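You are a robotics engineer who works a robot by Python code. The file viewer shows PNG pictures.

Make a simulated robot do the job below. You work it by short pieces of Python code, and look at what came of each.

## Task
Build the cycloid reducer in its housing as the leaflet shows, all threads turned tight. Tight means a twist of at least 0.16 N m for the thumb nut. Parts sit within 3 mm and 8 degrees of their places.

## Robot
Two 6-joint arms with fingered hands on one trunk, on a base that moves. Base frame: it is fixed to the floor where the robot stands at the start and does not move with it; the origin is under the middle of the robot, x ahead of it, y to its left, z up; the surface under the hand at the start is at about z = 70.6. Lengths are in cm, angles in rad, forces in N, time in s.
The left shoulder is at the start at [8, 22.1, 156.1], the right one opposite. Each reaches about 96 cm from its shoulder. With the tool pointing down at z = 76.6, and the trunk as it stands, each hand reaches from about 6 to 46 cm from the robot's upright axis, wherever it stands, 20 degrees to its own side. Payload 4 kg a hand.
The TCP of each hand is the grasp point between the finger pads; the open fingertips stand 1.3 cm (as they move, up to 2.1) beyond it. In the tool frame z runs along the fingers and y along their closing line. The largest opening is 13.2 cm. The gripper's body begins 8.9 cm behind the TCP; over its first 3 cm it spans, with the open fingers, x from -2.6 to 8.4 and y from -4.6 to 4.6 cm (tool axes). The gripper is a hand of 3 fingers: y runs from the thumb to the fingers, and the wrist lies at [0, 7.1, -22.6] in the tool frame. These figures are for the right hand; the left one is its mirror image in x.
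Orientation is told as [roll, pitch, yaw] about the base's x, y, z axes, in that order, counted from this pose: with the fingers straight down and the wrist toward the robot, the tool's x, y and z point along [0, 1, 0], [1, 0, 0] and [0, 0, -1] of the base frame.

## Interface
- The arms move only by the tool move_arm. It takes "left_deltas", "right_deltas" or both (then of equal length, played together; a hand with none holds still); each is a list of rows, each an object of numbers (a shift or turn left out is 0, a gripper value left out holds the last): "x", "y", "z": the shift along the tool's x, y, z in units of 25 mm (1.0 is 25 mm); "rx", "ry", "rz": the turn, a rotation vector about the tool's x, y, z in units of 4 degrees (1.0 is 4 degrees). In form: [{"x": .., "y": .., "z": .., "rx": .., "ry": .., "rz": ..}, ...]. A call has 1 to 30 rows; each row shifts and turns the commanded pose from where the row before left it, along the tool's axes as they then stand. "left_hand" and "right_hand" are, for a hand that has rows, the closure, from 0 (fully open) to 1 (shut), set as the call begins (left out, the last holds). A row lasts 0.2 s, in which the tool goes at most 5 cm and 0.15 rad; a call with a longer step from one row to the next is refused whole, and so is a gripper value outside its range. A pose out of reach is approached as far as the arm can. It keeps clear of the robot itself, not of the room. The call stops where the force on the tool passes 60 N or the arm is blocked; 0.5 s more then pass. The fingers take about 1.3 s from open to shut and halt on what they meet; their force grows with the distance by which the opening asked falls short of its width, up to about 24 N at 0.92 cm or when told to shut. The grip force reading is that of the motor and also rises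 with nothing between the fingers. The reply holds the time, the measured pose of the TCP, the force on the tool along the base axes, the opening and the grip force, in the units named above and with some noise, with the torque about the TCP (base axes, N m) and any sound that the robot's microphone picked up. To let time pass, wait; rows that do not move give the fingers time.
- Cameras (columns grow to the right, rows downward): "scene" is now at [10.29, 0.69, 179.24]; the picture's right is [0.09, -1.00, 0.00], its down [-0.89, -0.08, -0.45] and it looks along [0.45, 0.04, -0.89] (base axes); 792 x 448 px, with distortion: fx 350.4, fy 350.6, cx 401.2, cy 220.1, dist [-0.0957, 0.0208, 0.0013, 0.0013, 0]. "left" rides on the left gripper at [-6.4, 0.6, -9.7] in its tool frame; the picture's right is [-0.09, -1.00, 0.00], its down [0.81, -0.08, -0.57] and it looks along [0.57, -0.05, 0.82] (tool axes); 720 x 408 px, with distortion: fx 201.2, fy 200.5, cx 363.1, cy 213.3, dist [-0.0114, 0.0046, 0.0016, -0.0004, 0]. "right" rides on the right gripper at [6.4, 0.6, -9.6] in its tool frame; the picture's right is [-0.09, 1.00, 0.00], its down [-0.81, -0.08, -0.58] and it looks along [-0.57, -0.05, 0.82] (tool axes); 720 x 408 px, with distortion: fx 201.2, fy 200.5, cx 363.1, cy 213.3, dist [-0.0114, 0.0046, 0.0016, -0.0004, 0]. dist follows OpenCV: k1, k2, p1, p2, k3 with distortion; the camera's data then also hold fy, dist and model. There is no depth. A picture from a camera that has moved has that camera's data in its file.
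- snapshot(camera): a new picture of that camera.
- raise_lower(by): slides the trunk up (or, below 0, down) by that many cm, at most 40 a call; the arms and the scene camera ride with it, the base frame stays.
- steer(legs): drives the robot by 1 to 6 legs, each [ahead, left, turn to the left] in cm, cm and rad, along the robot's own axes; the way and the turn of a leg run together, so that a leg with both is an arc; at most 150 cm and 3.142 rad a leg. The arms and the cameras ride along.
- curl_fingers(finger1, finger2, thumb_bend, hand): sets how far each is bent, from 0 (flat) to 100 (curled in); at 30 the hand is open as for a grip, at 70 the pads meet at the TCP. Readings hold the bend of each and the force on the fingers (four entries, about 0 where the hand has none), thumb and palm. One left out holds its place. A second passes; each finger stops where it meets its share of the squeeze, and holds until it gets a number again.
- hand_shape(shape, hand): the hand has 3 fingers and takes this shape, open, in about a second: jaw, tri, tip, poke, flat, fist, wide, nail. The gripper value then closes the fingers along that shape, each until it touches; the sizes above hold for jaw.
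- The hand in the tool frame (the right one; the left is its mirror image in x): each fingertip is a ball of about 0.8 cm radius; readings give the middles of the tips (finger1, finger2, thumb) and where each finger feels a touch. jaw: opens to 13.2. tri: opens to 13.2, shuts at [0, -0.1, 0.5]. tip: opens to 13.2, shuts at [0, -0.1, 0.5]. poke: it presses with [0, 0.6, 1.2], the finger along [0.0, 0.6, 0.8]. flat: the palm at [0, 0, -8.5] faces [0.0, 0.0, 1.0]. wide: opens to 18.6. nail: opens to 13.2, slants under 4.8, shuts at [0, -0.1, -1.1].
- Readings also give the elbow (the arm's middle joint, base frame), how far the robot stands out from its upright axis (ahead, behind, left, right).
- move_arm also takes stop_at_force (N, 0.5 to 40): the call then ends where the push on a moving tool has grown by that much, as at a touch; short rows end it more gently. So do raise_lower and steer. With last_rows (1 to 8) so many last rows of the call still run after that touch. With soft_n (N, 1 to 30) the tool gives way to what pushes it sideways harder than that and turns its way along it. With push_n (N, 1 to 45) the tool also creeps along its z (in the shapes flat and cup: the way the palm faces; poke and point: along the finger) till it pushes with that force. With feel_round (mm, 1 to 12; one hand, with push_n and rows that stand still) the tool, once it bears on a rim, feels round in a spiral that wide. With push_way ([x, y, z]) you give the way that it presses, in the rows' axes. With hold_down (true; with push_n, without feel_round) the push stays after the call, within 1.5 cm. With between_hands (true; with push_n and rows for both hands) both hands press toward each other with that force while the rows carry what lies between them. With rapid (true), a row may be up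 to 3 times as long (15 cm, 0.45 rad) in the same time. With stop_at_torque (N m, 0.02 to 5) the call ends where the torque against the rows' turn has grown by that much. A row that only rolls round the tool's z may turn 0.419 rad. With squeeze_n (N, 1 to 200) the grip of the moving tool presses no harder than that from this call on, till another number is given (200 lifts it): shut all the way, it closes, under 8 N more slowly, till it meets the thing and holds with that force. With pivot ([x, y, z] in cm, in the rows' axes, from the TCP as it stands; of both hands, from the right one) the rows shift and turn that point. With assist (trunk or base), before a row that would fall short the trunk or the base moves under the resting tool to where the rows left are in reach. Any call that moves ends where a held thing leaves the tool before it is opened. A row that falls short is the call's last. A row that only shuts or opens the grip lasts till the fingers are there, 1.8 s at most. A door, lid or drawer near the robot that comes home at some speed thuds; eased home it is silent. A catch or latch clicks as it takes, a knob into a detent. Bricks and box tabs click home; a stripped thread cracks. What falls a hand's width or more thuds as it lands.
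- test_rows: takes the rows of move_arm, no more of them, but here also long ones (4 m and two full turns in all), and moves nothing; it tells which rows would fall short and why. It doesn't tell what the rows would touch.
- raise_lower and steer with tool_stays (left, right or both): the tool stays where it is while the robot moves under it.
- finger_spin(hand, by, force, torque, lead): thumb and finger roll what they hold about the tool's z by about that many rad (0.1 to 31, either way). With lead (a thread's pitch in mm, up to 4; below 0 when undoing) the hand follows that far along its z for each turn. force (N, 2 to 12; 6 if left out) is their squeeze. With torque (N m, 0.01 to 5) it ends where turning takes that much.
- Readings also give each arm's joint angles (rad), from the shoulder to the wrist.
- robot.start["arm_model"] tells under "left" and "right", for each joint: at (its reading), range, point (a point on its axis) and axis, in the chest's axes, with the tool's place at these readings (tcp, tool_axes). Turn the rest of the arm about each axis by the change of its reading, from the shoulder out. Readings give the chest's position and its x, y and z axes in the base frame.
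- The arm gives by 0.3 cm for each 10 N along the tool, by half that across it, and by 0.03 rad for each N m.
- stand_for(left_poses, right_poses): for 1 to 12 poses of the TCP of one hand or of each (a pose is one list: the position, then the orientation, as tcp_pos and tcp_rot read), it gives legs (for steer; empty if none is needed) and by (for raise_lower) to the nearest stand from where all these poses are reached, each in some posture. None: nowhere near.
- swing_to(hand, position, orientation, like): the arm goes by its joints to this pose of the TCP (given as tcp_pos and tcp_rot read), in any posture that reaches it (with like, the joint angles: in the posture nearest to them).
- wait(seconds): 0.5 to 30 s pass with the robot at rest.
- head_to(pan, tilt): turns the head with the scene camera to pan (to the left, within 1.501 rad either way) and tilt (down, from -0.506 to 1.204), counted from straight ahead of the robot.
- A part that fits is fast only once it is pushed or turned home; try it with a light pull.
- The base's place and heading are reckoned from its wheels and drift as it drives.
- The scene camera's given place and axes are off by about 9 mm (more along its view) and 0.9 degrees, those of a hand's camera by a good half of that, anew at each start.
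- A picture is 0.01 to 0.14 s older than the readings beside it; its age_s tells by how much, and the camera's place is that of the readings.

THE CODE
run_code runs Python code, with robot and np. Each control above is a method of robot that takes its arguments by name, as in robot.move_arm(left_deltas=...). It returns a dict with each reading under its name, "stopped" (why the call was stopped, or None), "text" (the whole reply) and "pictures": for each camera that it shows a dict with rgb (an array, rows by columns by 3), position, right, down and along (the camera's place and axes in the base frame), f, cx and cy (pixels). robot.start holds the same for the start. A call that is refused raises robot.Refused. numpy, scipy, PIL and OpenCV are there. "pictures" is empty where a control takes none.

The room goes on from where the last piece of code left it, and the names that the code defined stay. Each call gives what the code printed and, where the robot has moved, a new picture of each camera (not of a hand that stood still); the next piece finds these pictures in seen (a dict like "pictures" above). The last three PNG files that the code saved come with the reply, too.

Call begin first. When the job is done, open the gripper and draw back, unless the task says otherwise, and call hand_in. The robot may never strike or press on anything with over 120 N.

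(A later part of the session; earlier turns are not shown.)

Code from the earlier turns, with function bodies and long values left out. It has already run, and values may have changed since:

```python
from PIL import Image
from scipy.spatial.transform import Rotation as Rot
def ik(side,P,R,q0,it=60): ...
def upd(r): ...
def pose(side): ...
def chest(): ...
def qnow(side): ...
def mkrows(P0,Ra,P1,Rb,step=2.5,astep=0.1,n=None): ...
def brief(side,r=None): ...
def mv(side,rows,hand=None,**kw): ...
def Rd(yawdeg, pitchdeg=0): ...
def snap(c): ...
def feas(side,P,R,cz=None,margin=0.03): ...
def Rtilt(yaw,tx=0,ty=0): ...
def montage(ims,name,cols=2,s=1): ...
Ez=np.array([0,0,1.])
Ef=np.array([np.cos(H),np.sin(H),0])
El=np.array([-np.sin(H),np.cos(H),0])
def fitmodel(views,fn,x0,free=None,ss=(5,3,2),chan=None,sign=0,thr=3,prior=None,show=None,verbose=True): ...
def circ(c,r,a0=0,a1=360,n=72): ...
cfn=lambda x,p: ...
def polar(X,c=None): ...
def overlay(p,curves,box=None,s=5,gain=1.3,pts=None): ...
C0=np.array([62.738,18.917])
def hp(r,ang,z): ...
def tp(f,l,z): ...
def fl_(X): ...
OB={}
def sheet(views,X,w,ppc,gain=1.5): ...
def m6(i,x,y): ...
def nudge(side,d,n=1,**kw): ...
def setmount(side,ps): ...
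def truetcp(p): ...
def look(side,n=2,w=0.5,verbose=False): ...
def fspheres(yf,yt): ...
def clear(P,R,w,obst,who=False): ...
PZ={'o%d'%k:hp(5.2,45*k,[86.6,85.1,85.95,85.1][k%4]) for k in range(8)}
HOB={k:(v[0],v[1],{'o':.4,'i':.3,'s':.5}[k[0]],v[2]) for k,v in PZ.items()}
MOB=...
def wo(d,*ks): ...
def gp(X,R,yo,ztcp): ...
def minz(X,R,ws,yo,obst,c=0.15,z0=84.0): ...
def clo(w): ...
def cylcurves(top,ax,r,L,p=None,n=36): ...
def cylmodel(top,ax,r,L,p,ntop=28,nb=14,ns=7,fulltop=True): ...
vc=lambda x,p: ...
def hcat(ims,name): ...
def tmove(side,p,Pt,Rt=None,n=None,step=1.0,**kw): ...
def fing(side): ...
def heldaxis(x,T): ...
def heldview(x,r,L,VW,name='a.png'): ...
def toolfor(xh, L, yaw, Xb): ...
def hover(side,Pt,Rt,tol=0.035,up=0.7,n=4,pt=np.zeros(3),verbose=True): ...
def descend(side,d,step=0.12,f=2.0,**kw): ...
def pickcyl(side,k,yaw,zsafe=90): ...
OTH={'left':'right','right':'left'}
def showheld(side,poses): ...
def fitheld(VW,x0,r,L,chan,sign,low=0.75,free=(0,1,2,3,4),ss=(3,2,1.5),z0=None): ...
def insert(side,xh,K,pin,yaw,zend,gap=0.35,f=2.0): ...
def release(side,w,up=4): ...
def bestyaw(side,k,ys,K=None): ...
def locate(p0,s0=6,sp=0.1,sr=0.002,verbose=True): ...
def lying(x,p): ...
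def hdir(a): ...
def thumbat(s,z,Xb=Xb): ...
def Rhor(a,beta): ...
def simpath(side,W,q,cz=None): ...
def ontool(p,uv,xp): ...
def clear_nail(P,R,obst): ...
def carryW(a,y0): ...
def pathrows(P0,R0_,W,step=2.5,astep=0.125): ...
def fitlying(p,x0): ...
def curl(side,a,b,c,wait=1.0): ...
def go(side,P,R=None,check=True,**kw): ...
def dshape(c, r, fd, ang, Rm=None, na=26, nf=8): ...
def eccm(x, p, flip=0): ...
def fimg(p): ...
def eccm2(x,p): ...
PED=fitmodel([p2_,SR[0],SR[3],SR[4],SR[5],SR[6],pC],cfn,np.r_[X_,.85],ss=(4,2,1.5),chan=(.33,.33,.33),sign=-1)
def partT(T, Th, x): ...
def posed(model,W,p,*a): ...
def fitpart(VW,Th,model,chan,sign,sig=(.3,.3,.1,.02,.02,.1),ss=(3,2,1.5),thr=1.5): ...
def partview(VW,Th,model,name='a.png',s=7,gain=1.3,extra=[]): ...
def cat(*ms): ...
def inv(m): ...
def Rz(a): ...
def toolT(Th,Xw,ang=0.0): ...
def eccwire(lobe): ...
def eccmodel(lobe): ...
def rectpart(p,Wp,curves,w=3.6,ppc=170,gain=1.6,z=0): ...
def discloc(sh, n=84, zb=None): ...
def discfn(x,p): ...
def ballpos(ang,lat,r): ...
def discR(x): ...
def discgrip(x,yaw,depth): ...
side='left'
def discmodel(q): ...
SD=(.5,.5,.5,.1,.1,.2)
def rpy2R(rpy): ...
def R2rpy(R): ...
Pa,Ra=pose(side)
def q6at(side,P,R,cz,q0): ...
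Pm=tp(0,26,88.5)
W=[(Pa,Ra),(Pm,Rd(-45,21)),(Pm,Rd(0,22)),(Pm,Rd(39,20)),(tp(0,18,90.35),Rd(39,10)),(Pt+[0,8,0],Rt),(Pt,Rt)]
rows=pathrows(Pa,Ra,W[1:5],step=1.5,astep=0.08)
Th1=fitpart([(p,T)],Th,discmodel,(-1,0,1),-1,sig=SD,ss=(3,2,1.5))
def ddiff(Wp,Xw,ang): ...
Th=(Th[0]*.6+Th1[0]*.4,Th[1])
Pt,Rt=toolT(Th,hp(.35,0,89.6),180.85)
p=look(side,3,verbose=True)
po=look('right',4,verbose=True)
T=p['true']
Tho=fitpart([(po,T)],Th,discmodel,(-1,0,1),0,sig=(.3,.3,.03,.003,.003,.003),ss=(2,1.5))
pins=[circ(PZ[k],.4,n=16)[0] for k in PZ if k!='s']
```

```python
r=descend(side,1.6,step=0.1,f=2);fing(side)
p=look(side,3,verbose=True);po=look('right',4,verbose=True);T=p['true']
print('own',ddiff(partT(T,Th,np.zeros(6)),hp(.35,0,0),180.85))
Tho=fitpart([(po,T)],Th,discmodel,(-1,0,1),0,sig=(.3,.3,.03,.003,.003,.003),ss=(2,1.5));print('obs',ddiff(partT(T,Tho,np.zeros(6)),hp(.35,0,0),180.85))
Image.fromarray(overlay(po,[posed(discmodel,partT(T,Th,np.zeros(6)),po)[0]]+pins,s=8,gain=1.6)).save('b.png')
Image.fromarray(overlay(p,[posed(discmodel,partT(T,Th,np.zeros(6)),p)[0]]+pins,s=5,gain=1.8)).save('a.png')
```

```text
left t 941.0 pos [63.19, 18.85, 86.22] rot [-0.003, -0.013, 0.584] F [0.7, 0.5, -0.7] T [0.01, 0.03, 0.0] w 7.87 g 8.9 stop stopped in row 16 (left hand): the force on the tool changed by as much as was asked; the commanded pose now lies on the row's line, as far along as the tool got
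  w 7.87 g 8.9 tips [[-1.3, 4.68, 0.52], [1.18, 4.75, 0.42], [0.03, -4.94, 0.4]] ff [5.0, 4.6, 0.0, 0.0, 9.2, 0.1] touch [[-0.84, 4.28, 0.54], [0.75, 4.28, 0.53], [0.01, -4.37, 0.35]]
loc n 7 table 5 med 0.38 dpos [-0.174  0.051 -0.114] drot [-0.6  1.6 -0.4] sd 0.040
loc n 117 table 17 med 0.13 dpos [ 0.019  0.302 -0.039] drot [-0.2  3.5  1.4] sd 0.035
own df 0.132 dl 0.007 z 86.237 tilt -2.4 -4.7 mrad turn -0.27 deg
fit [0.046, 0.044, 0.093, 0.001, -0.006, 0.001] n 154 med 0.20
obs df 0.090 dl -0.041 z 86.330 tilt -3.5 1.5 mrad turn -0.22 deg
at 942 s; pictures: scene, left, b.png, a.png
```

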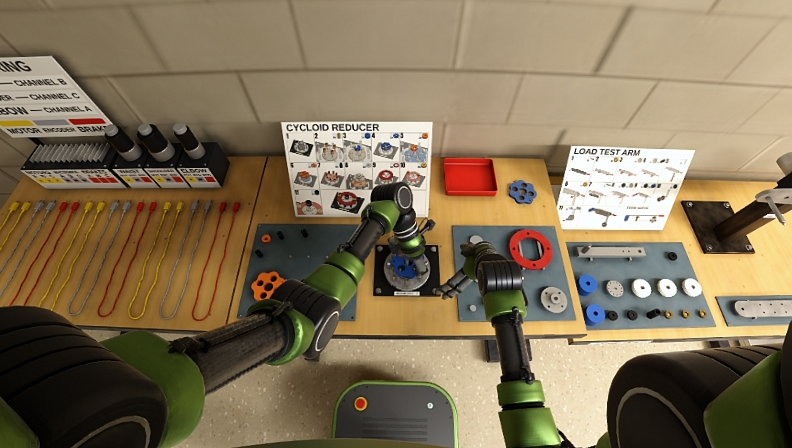

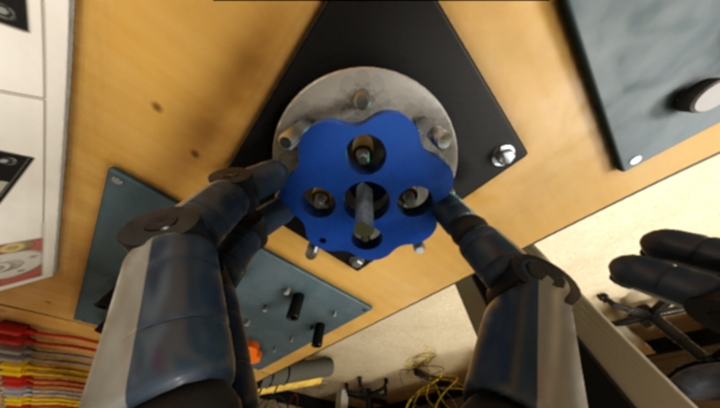

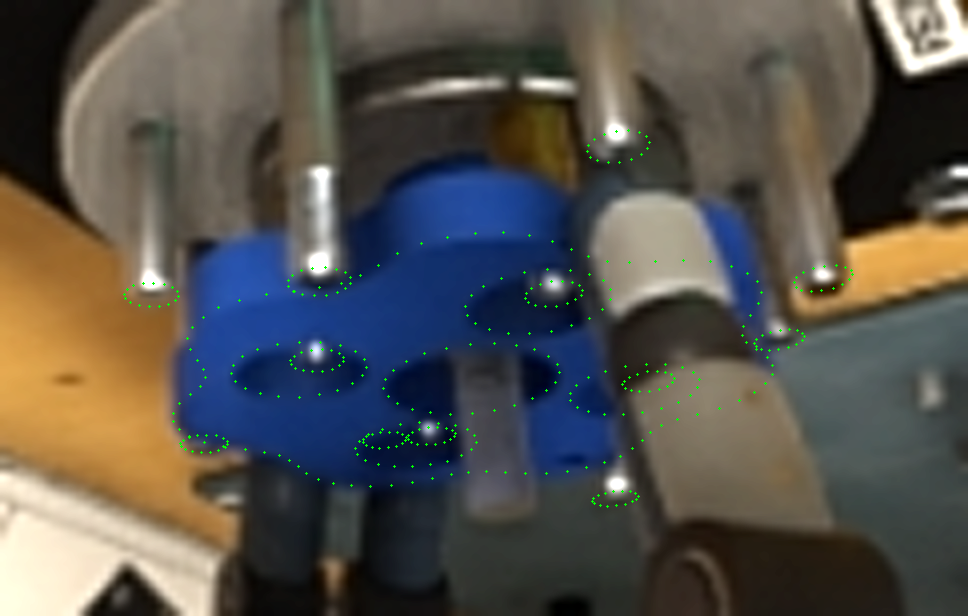

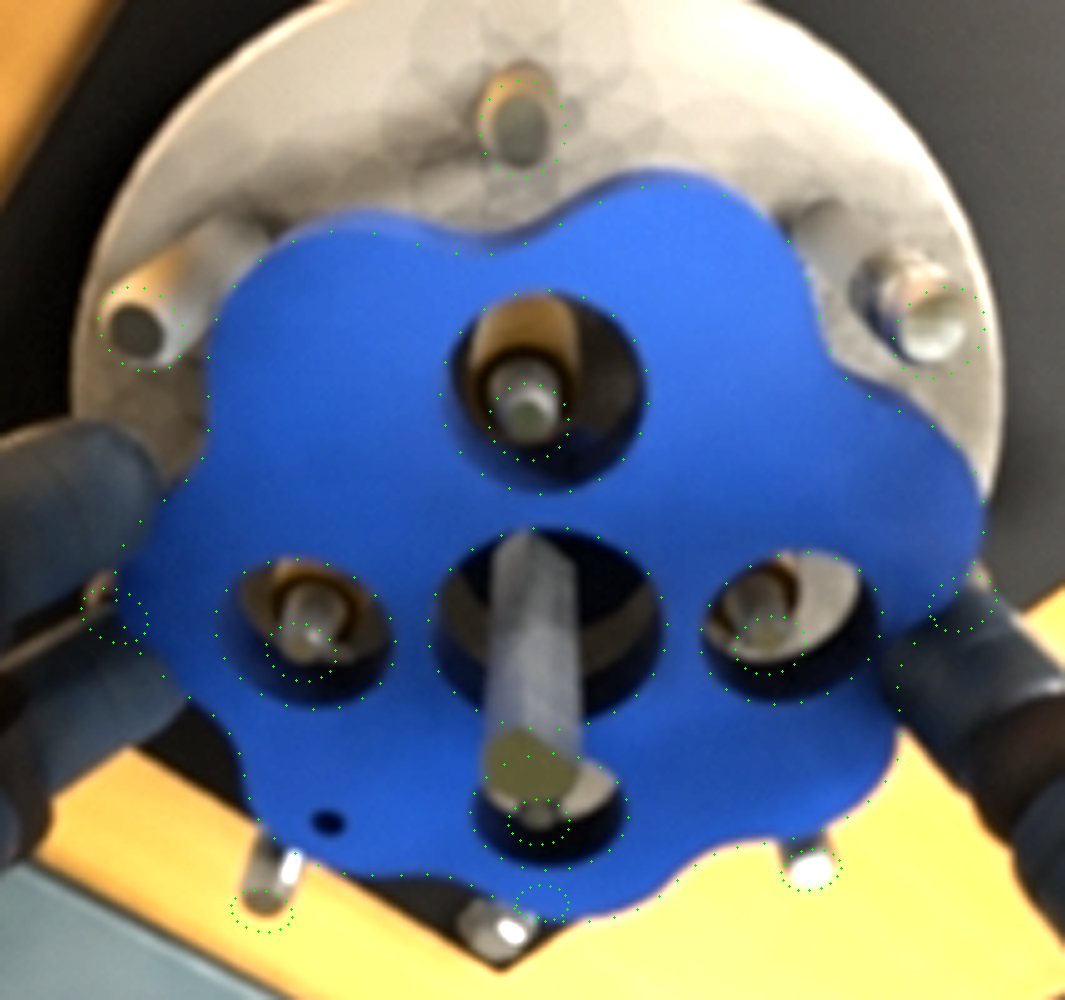

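```python
def both(side,Th,model,Xw,ang,chan=(-1,0,1),sg=(.3,.3,.1,.003,.003,.003)):
    p=look(side,3);po=look(OTH[side],4);T=p['true'];W1=partT(T,Th,np.zeros(6))
    Tho=fitpart([(po,T)],Th,model,chan,0,sig=sg,ss=(2,1.5));W2=partT(T,Tho,np.zeros(6))
    print('own',p['nm'],ddiff(W1,Xw,ang));print('obs',po['nm'],ddiff(W2,Xw,ang));return p,po,(W1[0]+W2[0])/2-Xw
def updown(side,d,up=0.6,**kw):
    P,R=pose(side);d=np.array(d,float);return mv(side,mkrows(P,R,P+np.r_[d[:2],up],R,n=2)+[{}]+mkrows(P+np.r_[d[:2],up],R,P+d,R,n=4),**kw)
updown(side,-0.13*Ef+0.015*El+0.06*Ez,stop_at_force=4);brief(side)
p,po,e=both(side,Th,discmodel,hp(.35,0,0),180.85)
```

```text
left t 943.8 pos [62.98, 18.79, 86.4] rot [-0.004, -0.012, 0.582] F [0.0, -0.1, -0.3] T [0.01, -0.02, 0.01] w 7.87 g 8.5 stop None
fit [0.081, 0.005, 0.067, -0.0, -0.006, 0.0] n 154 med 0.23
own 7 df 0.044 dl 0.024 z 86.330 tilt -1.6 -4.1 mrad turn -0.25 deg
obs 118 df -0.036 dl 0.011 z 86.396 tilt -1.6 1.9 mrad turn -0.24 deg
at 945 s; pictures: scene
```

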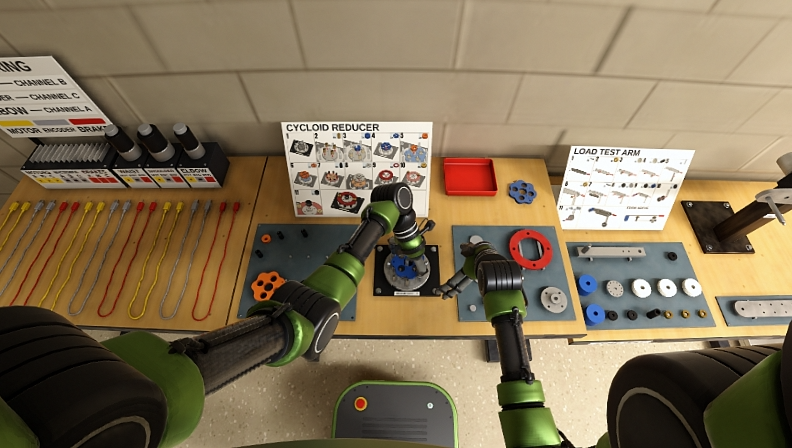

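```python
r=mv(side,[{}],hand=clo(9.0));print(r['text'][-300:]);upd(robot.wait(seconds=0.7));fing(side)
nudge(side,[0,0,1.5],n=3,stop_at_force=3)
p=look(side,3,verbose=True);po=look('right',4)
def wfit(views,model,Xw,ang,chan,sign,sig=(.3,.3,.5,.05,.05,.1),ss=(3,2,1.5)):
    I=(np.zeros(3),np.eye(3));return fitpart([(v,I) for v in views],(np.array(Xw,float),Rz(ang)),model,chan,sign,sig=sig,ss=ss)
Wp=(hp(.35,0,84.05),Rz(180.85))
Image.fromarray(overlay(po,[posed(discmodel,Wp,po)[0]],s=8,gain=1.6)).save('b.png')
Image.fromarray(overlay(p,[posed(discmodel,Wp,p)[0]],s=6,gain=1.6)).save('a.png')
```

```text
[4.189, -1.745]
trunk travel left (down, up): [-77.5, 6.5]
robot x, y, heading: [14.63, 26.58, -0.095]
stands out: [60.4, 29.0, 31.5, 29.7]
chest position: [14.76, 26.49, 152.15]
chest axes: [[0.9952, -0.0979, -0.0018], [0.0979, 0.9952, 0.0005], [0.0018, -0.0007, 1.0]]
head pan, tilt: [0.002, 1.051]
  w 9.04 g 0.0 tips [[-1.16, 5.14, 0.54], [1.17, 5.16, 0.54], [0.04, -5.47, 0.38]] ff [0.0, 0.0, 0.0, 0.0, 0.1, 0.0] touch None
loc n 12 table 8 med 0.25 dpos [-0.146 -0.144  0.016] drot [-1.4  0.9 -1.1] sd 0.033
at 949 s; pictures: scene, left, b.png, a.png
```

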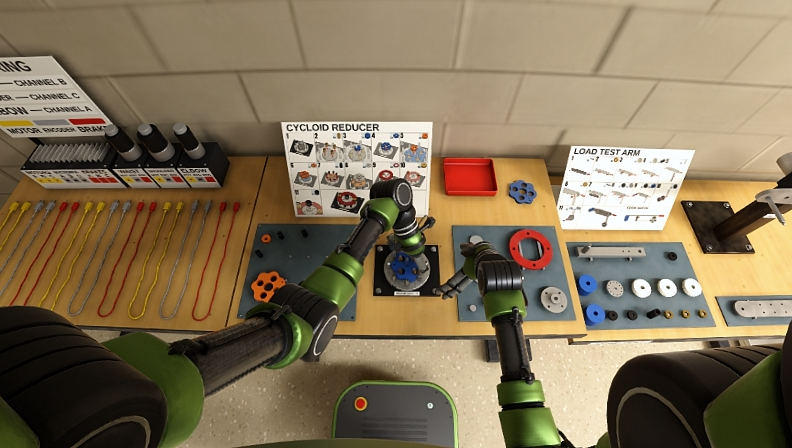

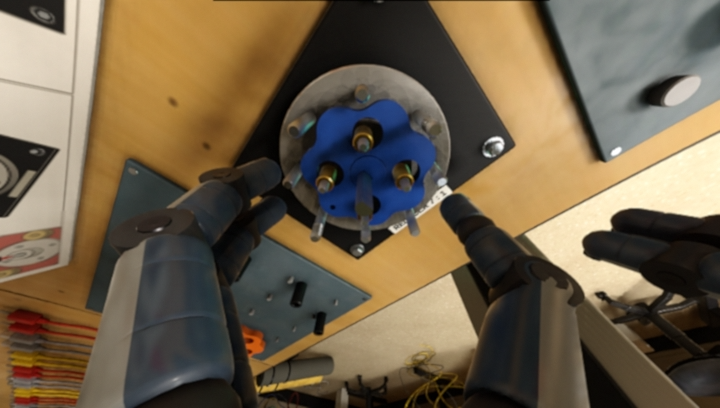

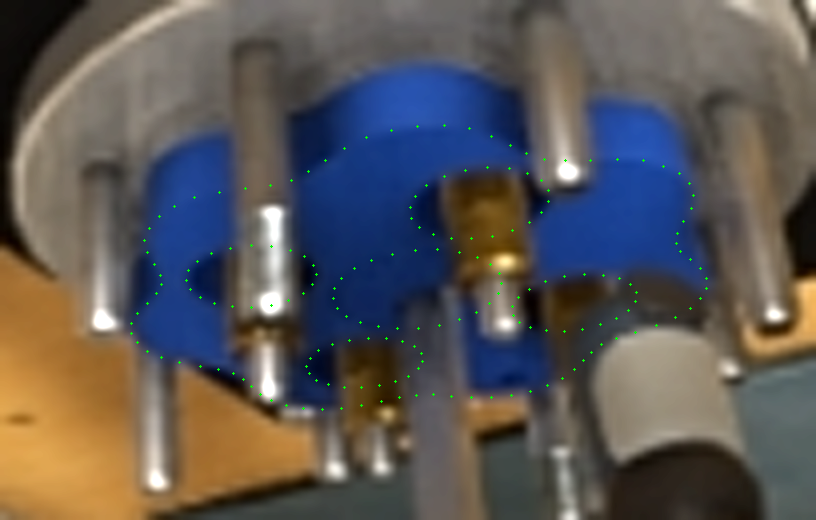

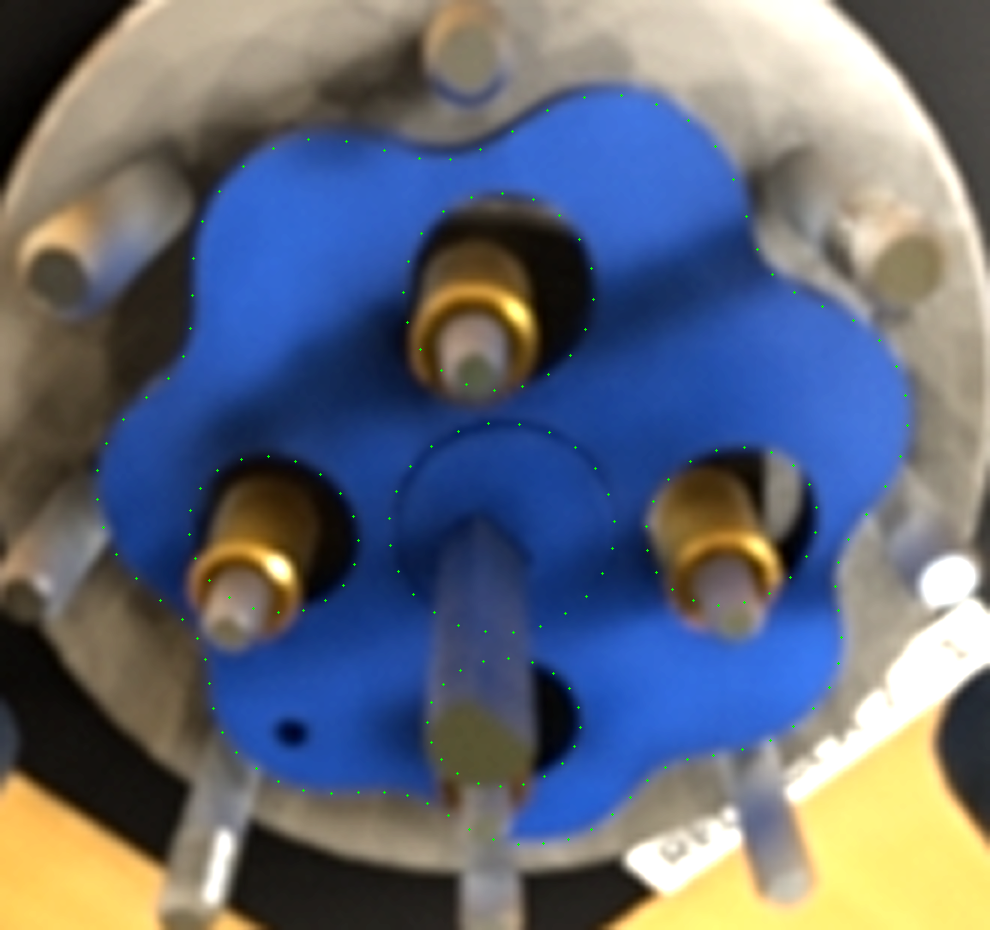

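```python
WB=wfit([p,po],discmodel,hp(.35,0,84.05),180.85,(-1,0,1),-1);print(ddiff(WB,hp(.35,0,0),180.85),polar(WB[0],C0))
import linecache
ks=sorted([k for k in linecache.cache if str(k).startswith('code')],key=lambda s:int(s[4:]))
print(ks[-25:])
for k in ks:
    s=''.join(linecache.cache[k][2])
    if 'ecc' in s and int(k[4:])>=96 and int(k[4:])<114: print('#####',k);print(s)
```

```text
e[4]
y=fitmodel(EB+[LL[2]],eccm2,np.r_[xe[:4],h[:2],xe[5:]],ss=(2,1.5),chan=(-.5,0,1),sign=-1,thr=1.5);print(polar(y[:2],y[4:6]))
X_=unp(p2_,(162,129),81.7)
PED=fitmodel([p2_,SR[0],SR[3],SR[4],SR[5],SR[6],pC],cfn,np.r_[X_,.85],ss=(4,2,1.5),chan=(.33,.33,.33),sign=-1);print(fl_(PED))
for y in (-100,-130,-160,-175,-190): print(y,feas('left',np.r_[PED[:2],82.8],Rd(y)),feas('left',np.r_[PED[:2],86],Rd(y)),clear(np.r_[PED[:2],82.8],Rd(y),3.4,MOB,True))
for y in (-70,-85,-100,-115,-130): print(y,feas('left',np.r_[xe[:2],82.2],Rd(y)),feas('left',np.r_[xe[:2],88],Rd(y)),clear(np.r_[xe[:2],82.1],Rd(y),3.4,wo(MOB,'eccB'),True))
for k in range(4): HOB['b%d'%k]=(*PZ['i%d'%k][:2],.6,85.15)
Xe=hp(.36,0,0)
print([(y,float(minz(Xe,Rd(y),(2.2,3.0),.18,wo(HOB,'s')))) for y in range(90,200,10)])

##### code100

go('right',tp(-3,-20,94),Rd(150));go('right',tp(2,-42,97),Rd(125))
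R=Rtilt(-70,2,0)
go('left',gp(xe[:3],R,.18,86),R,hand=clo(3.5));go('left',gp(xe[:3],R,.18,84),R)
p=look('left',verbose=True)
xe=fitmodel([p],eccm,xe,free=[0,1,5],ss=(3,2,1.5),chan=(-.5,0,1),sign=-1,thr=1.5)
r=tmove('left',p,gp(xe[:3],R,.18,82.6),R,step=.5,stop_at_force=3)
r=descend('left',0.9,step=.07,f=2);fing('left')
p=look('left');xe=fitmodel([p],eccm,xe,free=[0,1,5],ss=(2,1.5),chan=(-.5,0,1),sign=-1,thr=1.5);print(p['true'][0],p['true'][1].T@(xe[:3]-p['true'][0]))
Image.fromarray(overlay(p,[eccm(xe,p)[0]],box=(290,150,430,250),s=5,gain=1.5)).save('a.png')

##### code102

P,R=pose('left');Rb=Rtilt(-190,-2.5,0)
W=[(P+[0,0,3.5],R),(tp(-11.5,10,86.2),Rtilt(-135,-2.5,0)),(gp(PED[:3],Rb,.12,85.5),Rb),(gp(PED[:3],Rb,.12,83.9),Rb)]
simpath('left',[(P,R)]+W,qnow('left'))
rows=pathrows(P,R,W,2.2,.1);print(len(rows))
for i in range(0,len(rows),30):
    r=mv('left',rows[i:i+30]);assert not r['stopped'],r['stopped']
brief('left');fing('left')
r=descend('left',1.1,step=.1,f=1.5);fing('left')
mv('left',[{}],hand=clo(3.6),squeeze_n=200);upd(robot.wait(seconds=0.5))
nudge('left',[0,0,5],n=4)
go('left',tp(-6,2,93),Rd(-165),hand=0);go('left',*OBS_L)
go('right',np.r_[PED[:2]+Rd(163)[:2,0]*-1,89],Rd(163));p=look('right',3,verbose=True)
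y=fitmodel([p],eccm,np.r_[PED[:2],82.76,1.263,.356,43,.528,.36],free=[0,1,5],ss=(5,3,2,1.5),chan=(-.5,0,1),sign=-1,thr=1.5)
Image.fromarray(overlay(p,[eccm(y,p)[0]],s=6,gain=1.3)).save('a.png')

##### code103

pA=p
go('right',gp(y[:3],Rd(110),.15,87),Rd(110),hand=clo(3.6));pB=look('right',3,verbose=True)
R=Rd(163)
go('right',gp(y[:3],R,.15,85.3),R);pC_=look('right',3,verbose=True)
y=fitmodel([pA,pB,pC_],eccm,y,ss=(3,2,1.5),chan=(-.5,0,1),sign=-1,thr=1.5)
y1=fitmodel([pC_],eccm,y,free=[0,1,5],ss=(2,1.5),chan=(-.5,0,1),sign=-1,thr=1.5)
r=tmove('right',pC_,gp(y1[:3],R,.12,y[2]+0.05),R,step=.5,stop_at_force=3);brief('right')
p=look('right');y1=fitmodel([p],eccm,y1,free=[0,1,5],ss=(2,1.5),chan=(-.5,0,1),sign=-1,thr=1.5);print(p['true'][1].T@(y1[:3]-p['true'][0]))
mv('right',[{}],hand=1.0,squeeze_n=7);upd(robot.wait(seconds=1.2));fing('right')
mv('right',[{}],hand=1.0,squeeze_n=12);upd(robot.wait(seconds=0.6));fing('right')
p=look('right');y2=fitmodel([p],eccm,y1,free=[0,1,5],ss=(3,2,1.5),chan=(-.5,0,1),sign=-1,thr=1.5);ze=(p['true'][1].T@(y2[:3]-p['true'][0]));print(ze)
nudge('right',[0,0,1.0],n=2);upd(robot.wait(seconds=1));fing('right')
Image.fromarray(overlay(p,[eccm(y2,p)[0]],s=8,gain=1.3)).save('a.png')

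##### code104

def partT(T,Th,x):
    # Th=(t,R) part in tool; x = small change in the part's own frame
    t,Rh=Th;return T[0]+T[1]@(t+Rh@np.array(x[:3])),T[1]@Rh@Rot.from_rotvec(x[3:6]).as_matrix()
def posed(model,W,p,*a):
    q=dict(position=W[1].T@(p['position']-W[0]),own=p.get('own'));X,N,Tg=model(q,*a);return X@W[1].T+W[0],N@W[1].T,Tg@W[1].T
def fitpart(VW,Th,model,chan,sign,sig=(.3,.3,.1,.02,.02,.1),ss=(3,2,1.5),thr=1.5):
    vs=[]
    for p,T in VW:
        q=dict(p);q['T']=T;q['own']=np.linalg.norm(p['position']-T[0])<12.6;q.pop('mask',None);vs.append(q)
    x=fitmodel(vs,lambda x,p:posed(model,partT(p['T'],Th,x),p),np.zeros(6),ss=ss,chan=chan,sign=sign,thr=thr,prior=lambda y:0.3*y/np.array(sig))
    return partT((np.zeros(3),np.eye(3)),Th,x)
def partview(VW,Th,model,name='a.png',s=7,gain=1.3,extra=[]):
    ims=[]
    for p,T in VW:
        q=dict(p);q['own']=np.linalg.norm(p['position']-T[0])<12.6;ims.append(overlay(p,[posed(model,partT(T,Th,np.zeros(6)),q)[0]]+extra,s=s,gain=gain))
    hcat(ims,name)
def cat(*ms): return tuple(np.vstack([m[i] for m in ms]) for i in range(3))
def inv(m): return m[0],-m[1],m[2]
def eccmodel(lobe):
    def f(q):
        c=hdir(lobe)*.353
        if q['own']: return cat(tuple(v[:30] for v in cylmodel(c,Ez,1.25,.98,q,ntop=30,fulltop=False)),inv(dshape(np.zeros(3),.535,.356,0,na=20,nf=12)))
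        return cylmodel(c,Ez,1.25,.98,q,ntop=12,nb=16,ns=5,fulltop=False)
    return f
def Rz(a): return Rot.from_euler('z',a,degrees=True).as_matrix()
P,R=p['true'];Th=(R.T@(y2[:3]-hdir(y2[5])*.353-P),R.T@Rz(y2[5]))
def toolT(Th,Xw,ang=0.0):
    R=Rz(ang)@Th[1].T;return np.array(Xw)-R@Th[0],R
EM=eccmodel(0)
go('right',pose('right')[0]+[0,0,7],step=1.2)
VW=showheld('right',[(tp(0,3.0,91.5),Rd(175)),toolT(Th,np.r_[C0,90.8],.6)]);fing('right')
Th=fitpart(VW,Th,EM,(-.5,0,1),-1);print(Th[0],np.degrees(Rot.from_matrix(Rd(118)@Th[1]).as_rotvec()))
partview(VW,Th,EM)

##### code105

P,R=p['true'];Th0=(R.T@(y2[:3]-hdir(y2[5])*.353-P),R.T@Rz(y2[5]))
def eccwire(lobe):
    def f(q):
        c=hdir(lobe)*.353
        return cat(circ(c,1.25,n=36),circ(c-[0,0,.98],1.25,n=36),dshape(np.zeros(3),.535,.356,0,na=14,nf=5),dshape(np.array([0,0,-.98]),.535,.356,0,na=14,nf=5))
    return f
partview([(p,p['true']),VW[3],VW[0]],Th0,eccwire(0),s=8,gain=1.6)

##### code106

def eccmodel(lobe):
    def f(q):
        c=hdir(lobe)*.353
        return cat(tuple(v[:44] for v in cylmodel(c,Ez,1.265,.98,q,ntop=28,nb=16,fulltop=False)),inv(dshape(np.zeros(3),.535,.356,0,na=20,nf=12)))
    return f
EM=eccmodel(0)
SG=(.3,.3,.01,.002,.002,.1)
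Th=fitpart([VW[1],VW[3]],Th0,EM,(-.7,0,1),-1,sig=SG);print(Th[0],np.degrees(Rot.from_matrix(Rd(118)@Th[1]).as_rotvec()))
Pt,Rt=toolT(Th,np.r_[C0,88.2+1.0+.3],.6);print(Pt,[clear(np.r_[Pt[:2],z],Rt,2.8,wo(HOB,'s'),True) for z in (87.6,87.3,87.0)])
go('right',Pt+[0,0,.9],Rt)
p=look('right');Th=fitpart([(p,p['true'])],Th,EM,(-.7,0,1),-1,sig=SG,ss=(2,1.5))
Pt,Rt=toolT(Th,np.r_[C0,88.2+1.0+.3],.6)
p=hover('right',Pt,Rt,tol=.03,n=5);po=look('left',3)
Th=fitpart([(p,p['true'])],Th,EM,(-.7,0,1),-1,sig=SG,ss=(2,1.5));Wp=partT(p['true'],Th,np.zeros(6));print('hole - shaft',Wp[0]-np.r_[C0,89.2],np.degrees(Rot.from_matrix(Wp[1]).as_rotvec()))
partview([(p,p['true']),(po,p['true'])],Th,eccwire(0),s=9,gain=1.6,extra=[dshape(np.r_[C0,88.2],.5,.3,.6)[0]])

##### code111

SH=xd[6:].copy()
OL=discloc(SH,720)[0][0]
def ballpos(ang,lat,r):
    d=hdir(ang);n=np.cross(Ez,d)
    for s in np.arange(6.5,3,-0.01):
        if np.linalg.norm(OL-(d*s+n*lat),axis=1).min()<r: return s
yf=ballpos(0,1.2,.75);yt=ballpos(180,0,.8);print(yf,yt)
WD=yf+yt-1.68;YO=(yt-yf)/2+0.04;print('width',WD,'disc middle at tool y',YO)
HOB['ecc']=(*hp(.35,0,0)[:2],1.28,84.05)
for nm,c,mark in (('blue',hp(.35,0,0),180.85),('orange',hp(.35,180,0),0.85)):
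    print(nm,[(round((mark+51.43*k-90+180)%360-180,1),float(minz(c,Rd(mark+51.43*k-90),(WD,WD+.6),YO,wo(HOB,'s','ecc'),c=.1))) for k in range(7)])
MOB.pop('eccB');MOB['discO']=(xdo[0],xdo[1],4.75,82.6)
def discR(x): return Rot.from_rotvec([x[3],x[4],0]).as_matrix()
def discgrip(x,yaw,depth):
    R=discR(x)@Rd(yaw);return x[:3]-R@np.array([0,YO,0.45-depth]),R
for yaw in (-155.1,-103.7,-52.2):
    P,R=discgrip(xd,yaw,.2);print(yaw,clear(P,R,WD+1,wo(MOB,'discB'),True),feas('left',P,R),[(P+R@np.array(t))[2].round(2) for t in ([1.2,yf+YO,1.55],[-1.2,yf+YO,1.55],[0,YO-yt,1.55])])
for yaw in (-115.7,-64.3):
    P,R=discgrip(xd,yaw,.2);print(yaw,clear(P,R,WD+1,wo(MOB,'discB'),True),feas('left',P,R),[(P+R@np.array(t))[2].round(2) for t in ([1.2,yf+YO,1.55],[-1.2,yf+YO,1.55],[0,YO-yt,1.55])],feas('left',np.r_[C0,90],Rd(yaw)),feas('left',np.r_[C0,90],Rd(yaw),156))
at 949 s; pictures: none, as the robot has not moved
```

```python
print(ddiff(WB,hp(.35,0,0),180.85),polar(WB[0],C0))
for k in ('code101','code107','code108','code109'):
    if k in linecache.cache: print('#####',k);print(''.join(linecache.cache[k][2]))
```

```text
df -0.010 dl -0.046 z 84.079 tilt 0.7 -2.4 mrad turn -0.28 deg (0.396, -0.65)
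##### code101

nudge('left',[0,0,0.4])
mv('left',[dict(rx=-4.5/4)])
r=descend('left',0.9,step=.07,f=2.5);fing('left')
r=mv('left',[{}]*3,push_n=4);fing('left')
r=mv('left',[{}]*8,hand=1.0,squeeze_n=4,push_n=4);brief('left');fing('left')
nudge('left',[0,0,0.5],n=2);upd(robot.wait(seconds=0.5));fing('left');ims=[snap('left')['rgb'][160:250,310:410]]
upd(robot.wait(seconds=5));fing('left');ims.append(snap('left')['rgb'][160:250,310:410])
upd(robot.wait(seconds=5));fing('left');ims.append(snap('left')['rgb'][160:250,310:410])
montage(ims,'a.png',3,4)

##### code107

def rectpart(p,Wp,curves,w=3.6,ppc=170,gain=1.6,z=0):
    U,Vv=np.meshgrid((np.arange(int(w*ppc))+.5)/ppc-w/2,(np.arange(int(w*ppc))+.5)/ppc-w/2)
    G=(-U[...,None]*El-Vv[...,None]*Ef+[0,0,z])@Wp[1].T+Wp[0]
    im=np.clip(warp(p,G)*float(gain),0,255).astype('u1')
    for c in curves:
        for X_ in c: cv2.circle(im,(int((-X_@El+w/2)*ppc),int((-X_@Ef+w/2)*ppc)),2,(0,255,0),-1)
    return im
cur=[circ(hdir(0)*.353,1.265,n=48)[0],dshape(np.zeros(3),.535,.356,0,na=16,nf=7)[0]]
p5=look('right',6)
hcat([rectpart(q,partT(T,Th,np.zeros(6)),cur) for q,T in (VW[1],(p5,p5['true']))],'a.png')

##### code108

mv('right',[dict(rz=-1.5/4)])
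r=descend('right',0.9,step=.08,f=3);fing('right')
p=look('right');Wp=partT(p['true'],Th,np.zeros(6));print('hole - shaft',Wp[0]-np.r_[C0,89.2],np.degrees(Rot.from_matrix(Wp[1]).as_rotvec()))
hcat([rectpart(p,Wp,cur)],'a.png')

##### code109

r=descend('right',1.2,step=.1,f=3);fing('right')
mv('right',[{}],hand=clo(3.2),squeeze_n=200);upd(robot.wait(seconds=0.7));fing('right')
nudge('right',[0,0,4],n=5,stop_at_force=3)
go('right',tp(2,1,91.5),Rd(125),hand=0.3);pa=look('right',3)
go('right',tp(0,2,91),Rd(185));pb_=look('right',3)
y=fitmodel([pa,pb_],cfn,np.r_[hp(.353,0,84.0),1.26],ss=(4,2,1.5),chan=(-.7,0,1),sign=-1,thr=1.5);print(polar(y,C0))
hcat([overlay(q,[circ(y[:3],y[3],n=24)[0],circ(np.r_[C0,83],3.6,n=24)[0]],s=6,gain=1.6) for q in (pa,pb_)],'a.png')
at 949 s; pictures: none, as the robot has not moved
```

```python
MOB.pop('discB');HOB['discB']=(*hp(.35,0,0)[:2],4.72,84.08)
nudge(side,[0,0,2.4],n=3)
Xe=OB['eccO'];print(Xe,fl_(Xe))
for y in list(range(-200,-60,15))+[60,80,100,120,140]: print(y,[np.round(q[[3,5,6]],2).tolist() for q in feas('left',np.r_[Xe[:2],82.2],Rd(y))],len(feas('left',np.r_[Xe[:2],87],Rd(y))),clear(np.r_[Xe[:2],82.1],Rd(y),3.5,wo(MOB,'eccO'),True))
print(qnow('left'))
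```

```text
[75.396 60.849 81.793] [ 8.494 42.969]
-200 [[0.96, -0.87, 2.03]] 1 (-0.9, 'r6')
-185 [[1.02, -0.73, 2.37]] 1 (-0.4, 'r6')
-170 [[1.05, -0.64, 2.81]] 1 (-0.89, 'r6')
-155 [[1.06, -0.63, -2.98]] 1 (0.02, 'r6')
-140 [[1.04, -0.69, -2.51]] 1 (1.21, 'r6')
-125 [[0.99, -0.82, -2.14]] 1 (0.58, 'r5')
-110 [[0.91, -0.97, -1.84]] 1 (-0.42, 'r5')
-95 [[0.81, -1.12, -1.58]] 1 (-0.95, 'r5')
-80 [[0.67, -1.25, -1.34]] 1 (-0.6, 'r5')
-65 [[0.44, -1.33, -1.09]] 1 (-0.95, 'r5')
60 [] 0 (1.41, 'r5')
80 [] 1 (0.1, 'r5')
100 [[0.26, -1.31, 0.97]] 1 (-0.72, 'r5')
120 [[0.66, -1.25, 1.34]] 1 (-0.07, 'r5')
140 [[0.85, -1.07, 1.66]] 1 (0.06, 'r6')
[-0.421  0.351  0.     1.175  0.623 -1.822  1.166]
at 950 s; pictures: scene, left
```

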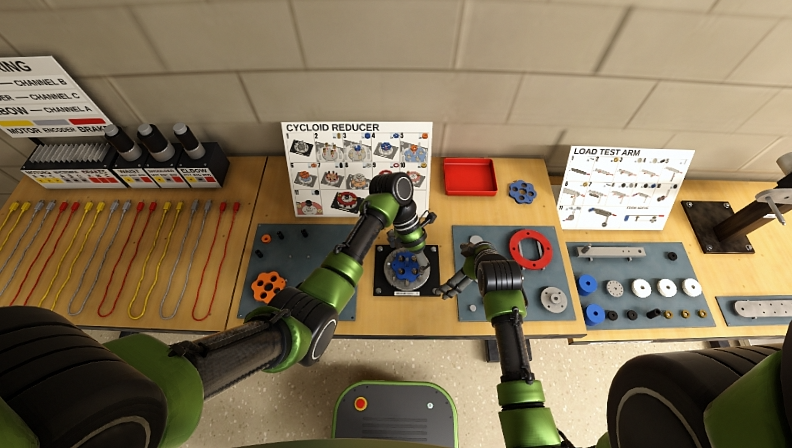

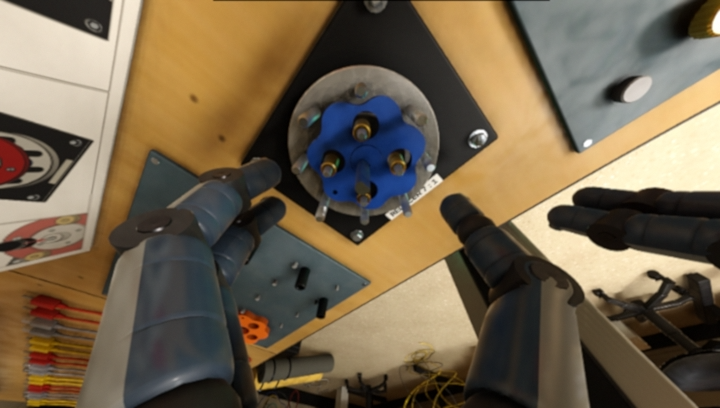

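```python
for y in (-135,-145,-155,-165,-190): print(y,[np.round(q[[3,5,6]],2).tolist() for q in feas('left',np.r_[PED[:2],82.8],Rd(y))])
Pa,Ra=pose(side)
W=[(tp(-.7,8,90.5),Rd(39)),(tp(0,18,90.35),Rd(39,12)),(tp(2,28,89.5),Rd(20,25)),(tp(3,30,89.5),Rd(-30,25)),(tp(5,36,89.5),Rd(-90,5)),(np.r_[Xe[:2],89],Rd(-110))]
simpath(side,[(Pa,Ra)]+W,qnow(side))
def run(side,W,step=2.5,astep=0.125,hand=None,**kw):
    Pa,Ra=pose(side);rows=pathrows(Pa,Ra,W,step,astep)
    for i in range(0,len(rows),30):
        r=mv(side,rows[i:i+30],hand,**kw)
        if r['stopped']: raise RuntimeError(r['stopped'])
    P1,R1=pose(side);e=np.linalg.norm(P1-W[-1][0]);a=Rot.from_matrix(R1.T@W[-1][1]).magnitude()
    if e>.55 or a>.03: print('SHORT',e,a)
    return r
def simok(side,W,cz=None):
    c,A=chest();q=qnow(side);W=[pose(side)]+list(W)
    if cz is not None: c=np.r_[c[:2],cz]
    for (Pa,Ra),(P1,Rb) in zip(W[:-1],W[1:]):
        rv=Rot.from_matrix(Ra.T@Rb).as_rotvec()
        for t in np.linspace(0,1,12)[1:]:
            q,e=ik(side,A.T@(Pa+(P1-Pa)*t-c),A.T@Ra@Rot.from_rotvec(rv*t).as_matrix(),q)
            if e>1e-3 or q[3]<.12: print('bad at',fl_(P1),t,q,e);return False
    return True
def via(side,W,**kw):
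    assert simok(side,W);return run(side,W,**kw)
via(side,W,hand=clo(5),squeeze_n=200)
pE1=look(side,3,verbose=True)
via(side,[(np.r_[Xe[:2],86.5],Rd(-137))],hand=clo(3.5))
pE2=look(side,3,verbose=True)
fnO=lambda x,p:eccm(x,p,180)
xeo=fitmodel([pE1,pE2],fnO,np.r_[Xe[:2],81.78,1.265,.353,110,.535,.356],free=[0,1,2,5],ss=(4,3,2,1.5),chan=(1,0,-1),sign=-1,thr=1.5)
hcat([overlay(q,[fnO(xeo,q)[0]],s=7,gain=1.2) for q in (pE1,pE2)],'a.png')
```

```text
-135 [[0.48, -1.4, -1.04]]
-145 [[0.63, -1.36, -1.21]]
-155 [[0.74, -1.28, -1.36]]
-165 [[0.83, -1.2, -1.52]]
-190 [[0.99, -0.95, -1.94]]
 -> [-0.7  8. ] 90.5 err 0.0000 q6min -1.96 q4min 1.17 [-0.266  0.255  0.     1.315  0.599 -1.956  1.067]
 -> [ 0. 18.] 90.35 err 0.0000 q6min -1.96 q4min 1.34 [-0.059  0.092  0.     1.54   0.471 -1.937  0.796]
 -> [ 2. 28.] 89.5 err 0.0000 q6min -1.94 q4min 1.55 [ 0.14   0.042  0.     1.576  0.198 -1.873  0.193]
 -> [ 3. 30.] 89.5 err 0.0000 q6min -1.89 q4min 1.56 [ 0.039  0.048  0.     1.564 -0.341 -1.778 -0.53 ]
 -> [ 5. 36.] 89.5 err 0.0000 q6min -1.77 q4min 1.40 [ 0.092  0.164  0.     1.404 -0.693 -1.444 -1.584]
 -> [ 8.494 42.969] 89.0 err 0.0000 q6min -1.42 q4min 1.22 [ 0.239  0.291  0.     1.22  -0.623 -1.158 -2.006]
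loc n 34 table 1 med 0.21 dpos [-0.066 -0.083 -0.056] drot [-0.5 -1.4 -1.3] sd 0.058
loc n 15 table 0 med 0.18 dpos [-0.116 -0.029 -0.032] drot [-0.6  0.9 -1.4] sd 0.063
fit [75.449, 60.861, 81.624, 1.265, 0.353, 113.333, 0.535, 0.356] n 120 med 0.19
at 961 s; pictures: scene, left, a.png
```

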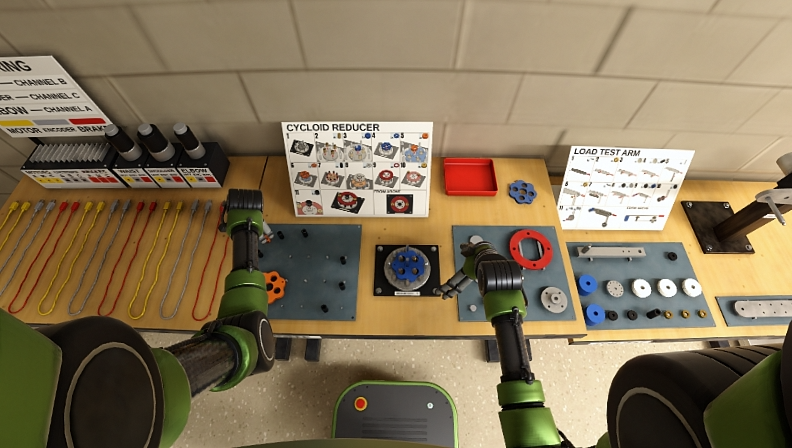

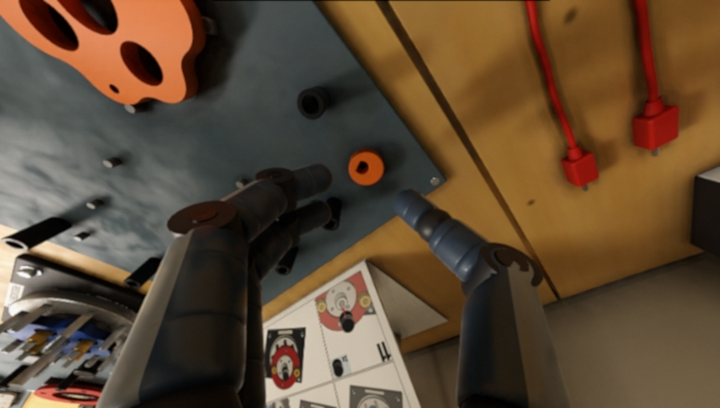

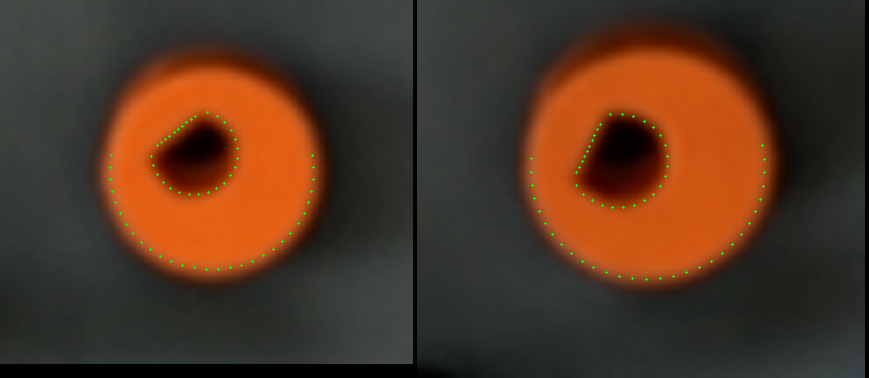

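```python
xeo[2]=81.76
R=Rtilt(-137,-2.5,0)
go(side,gp(xeo[:3],R,.18,84),R)
p=look(side,verbose=True)
xeo=fitmodel([p],fnO,xeo,free=[0,1,5],ss=(3,2,1.5),chan=(1,0,-1),sign=-1,thr=1.5)
r=tmove(side,p,gp(xeo[:3],R,.18,82.7),R,step=.5,stop_at_force=3)
r=descend(side,1.0,step=.07,f=2.5);fing(side)
p=look(side);xeo=fitmodel([p],fnO,xeo,free=[0,1,5],ss=(2,1.5),chan=(1,0,-1),sign=-1,thr=1.5);print(p['true'][0],p['true'][1].T@(xeo[:3]-p['true'][0]))
Image.fromarray(overlay(p,[fnO(xeo,p)[0]],box=(290,150,430,250),s=5,gain=1.5)).save('a.png')
```

```text
loc n 13 table 0 med 0.21 dpos [-0.074 -0.031 -0.01 ] drot [-0.5 -0.1 -1. ] sd 0.062
fit [75.454, 60.823, 81.76, 1.265, 0.353, 113.04, 0.535, 0.356] n 60 med 0.07
left t 965.6 pos [75.61, 61.01, 82.17] rot [0.002, -0.047, -2.493] F [-0.3, -0.5, 0.4] T [0.0, 0.02, -0.01] w 3.59 g 0.0 stop stopped in row 10 (left hand): the force on the tool changed by as much as was asked; the commanded pose now lies on the row's line, as far along as the tool got
  w 3.59 g 0.0 tips [[-1.27, 2.45, 0.51], [1.23, 2.5, 0.52], [0.01, -2.64, 0.4]] ff [0.1, 0.1, 0.1, 0.0, 0.1, 0.1] touch None
fit [75.447, 60.864, 81.76, 1.265, 0.353, 111.897, 0.535, 0.356] n 60 med 0.09
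[75.496 60.877 82.221] [-0.021  0.025  0.463]
at 966 s; pictures: scene, left, a.png
```

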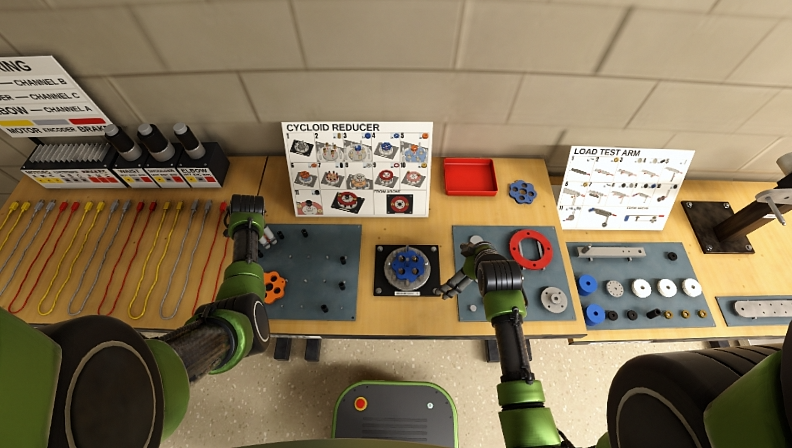

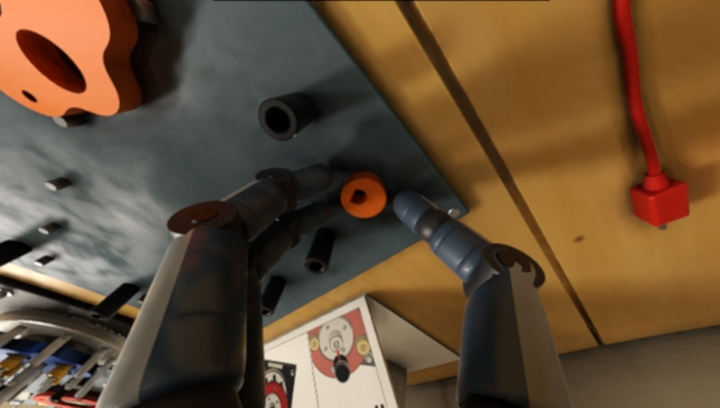

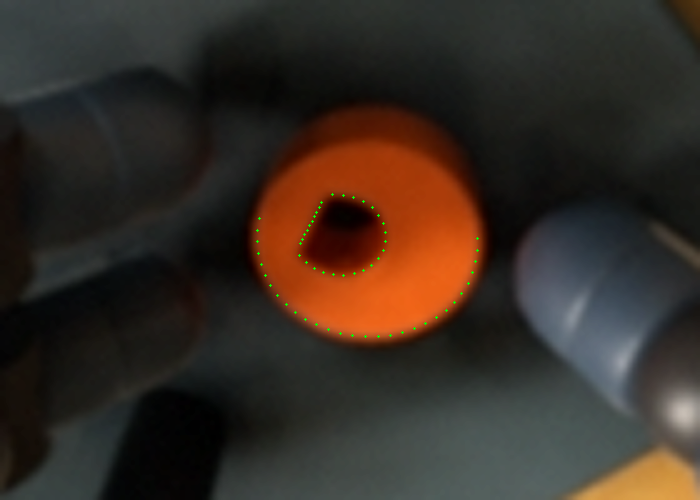

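```python
r=mv('left',[{}]*3,push_n=4);fing('left')
r=mv('left',[{}]*8,hand=1.0,squeeze_n=4,push_n=4);brief('left');fing('left')
nudge('left',[0,0,0.6],n=2);upd(robot.wait(seconds=0.5));fing('left');ims=[snap('left')['rgb'][160:250,310:410]]
upd(robot.wait(seconds=5));fing('left');ims.append(snap('left')['rgb'][160:250,310:410])
upd(robot.wait(seconds=5));fing('left');ims.append(snap('left')['rgb'][160:250,310:410])
montage(ims,'a.png',3,4)
```

```text
w 3.54 g 0.1 tips [[-1.27, 2.45, 0.51], [1.23, 2.5, 0.52], [-0.01, -2.53, 0.4]] ff [0.0, 0.0, 0.0, 0.1, 5.6, 0.0] touch [None, None, [-0.16, -2.79, 1.44]]
left t 969.6 pos [75.61, 61.05, 82.19] rot [0.003, -0.044, -2.495] F [0.8, 0.3, 2.3] T [0.05, -0.06, 0.01] w 1.93 g 3.6 stop None
  w 1.93 g 3.6 tips [[-1.18, 1.71, 0.47], [1.12, 1.57, 0.64], [0.05, -1.92, 0.38]] ff [1.4, 2.1, 0.0, 0.0, 6.4, 0.1] touch [[-0.71, 1.14, 0.55], [0.72, 1.16, 0.51], [-0.08, -1.63, 0.9]]
  w 1.89 g 4.1 tips [[-1.18, 1.71, 0.47], [1.12, 1.57, 0.64], [0.05, -1.92, 0.38]] ff [1.3, 2.1, 0.1, 0.0, 3.3, 0.0] touch [[-0.68, 1.2, 0.59], [0.78, 1.09, 0.57], [-0.01, -1.18, 0.48]]
  w 1.99 g 3.8 tips [[-1.18, 1.71, 0.47], [1.17, 1.6, 0.53], [0.05, -1.92, 0.38]] ff [1.2, 2.3, 0.1, 0.1, 3.6, 0.0] touch [[-0.76, 1.2, 0.63], [0.9, 1.15, 0.58], [0.1, -1.22, 0.5]]
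  w 1.99 g 4.5 tips [[-1.18, 1.71, 0.47], [1.17, 1.6, 0.53], [0.05, -1.92, 0.38]] ff [1.4, 2.0, 0.1, 0.0, 3.4, 0.0] touch [[-0.72, 1.23, 0.66], [0.85, 1.13, 0.55], [-0.04, -1.21, 0.5]]
at 981 s; pictures: scene, left, a.png
```

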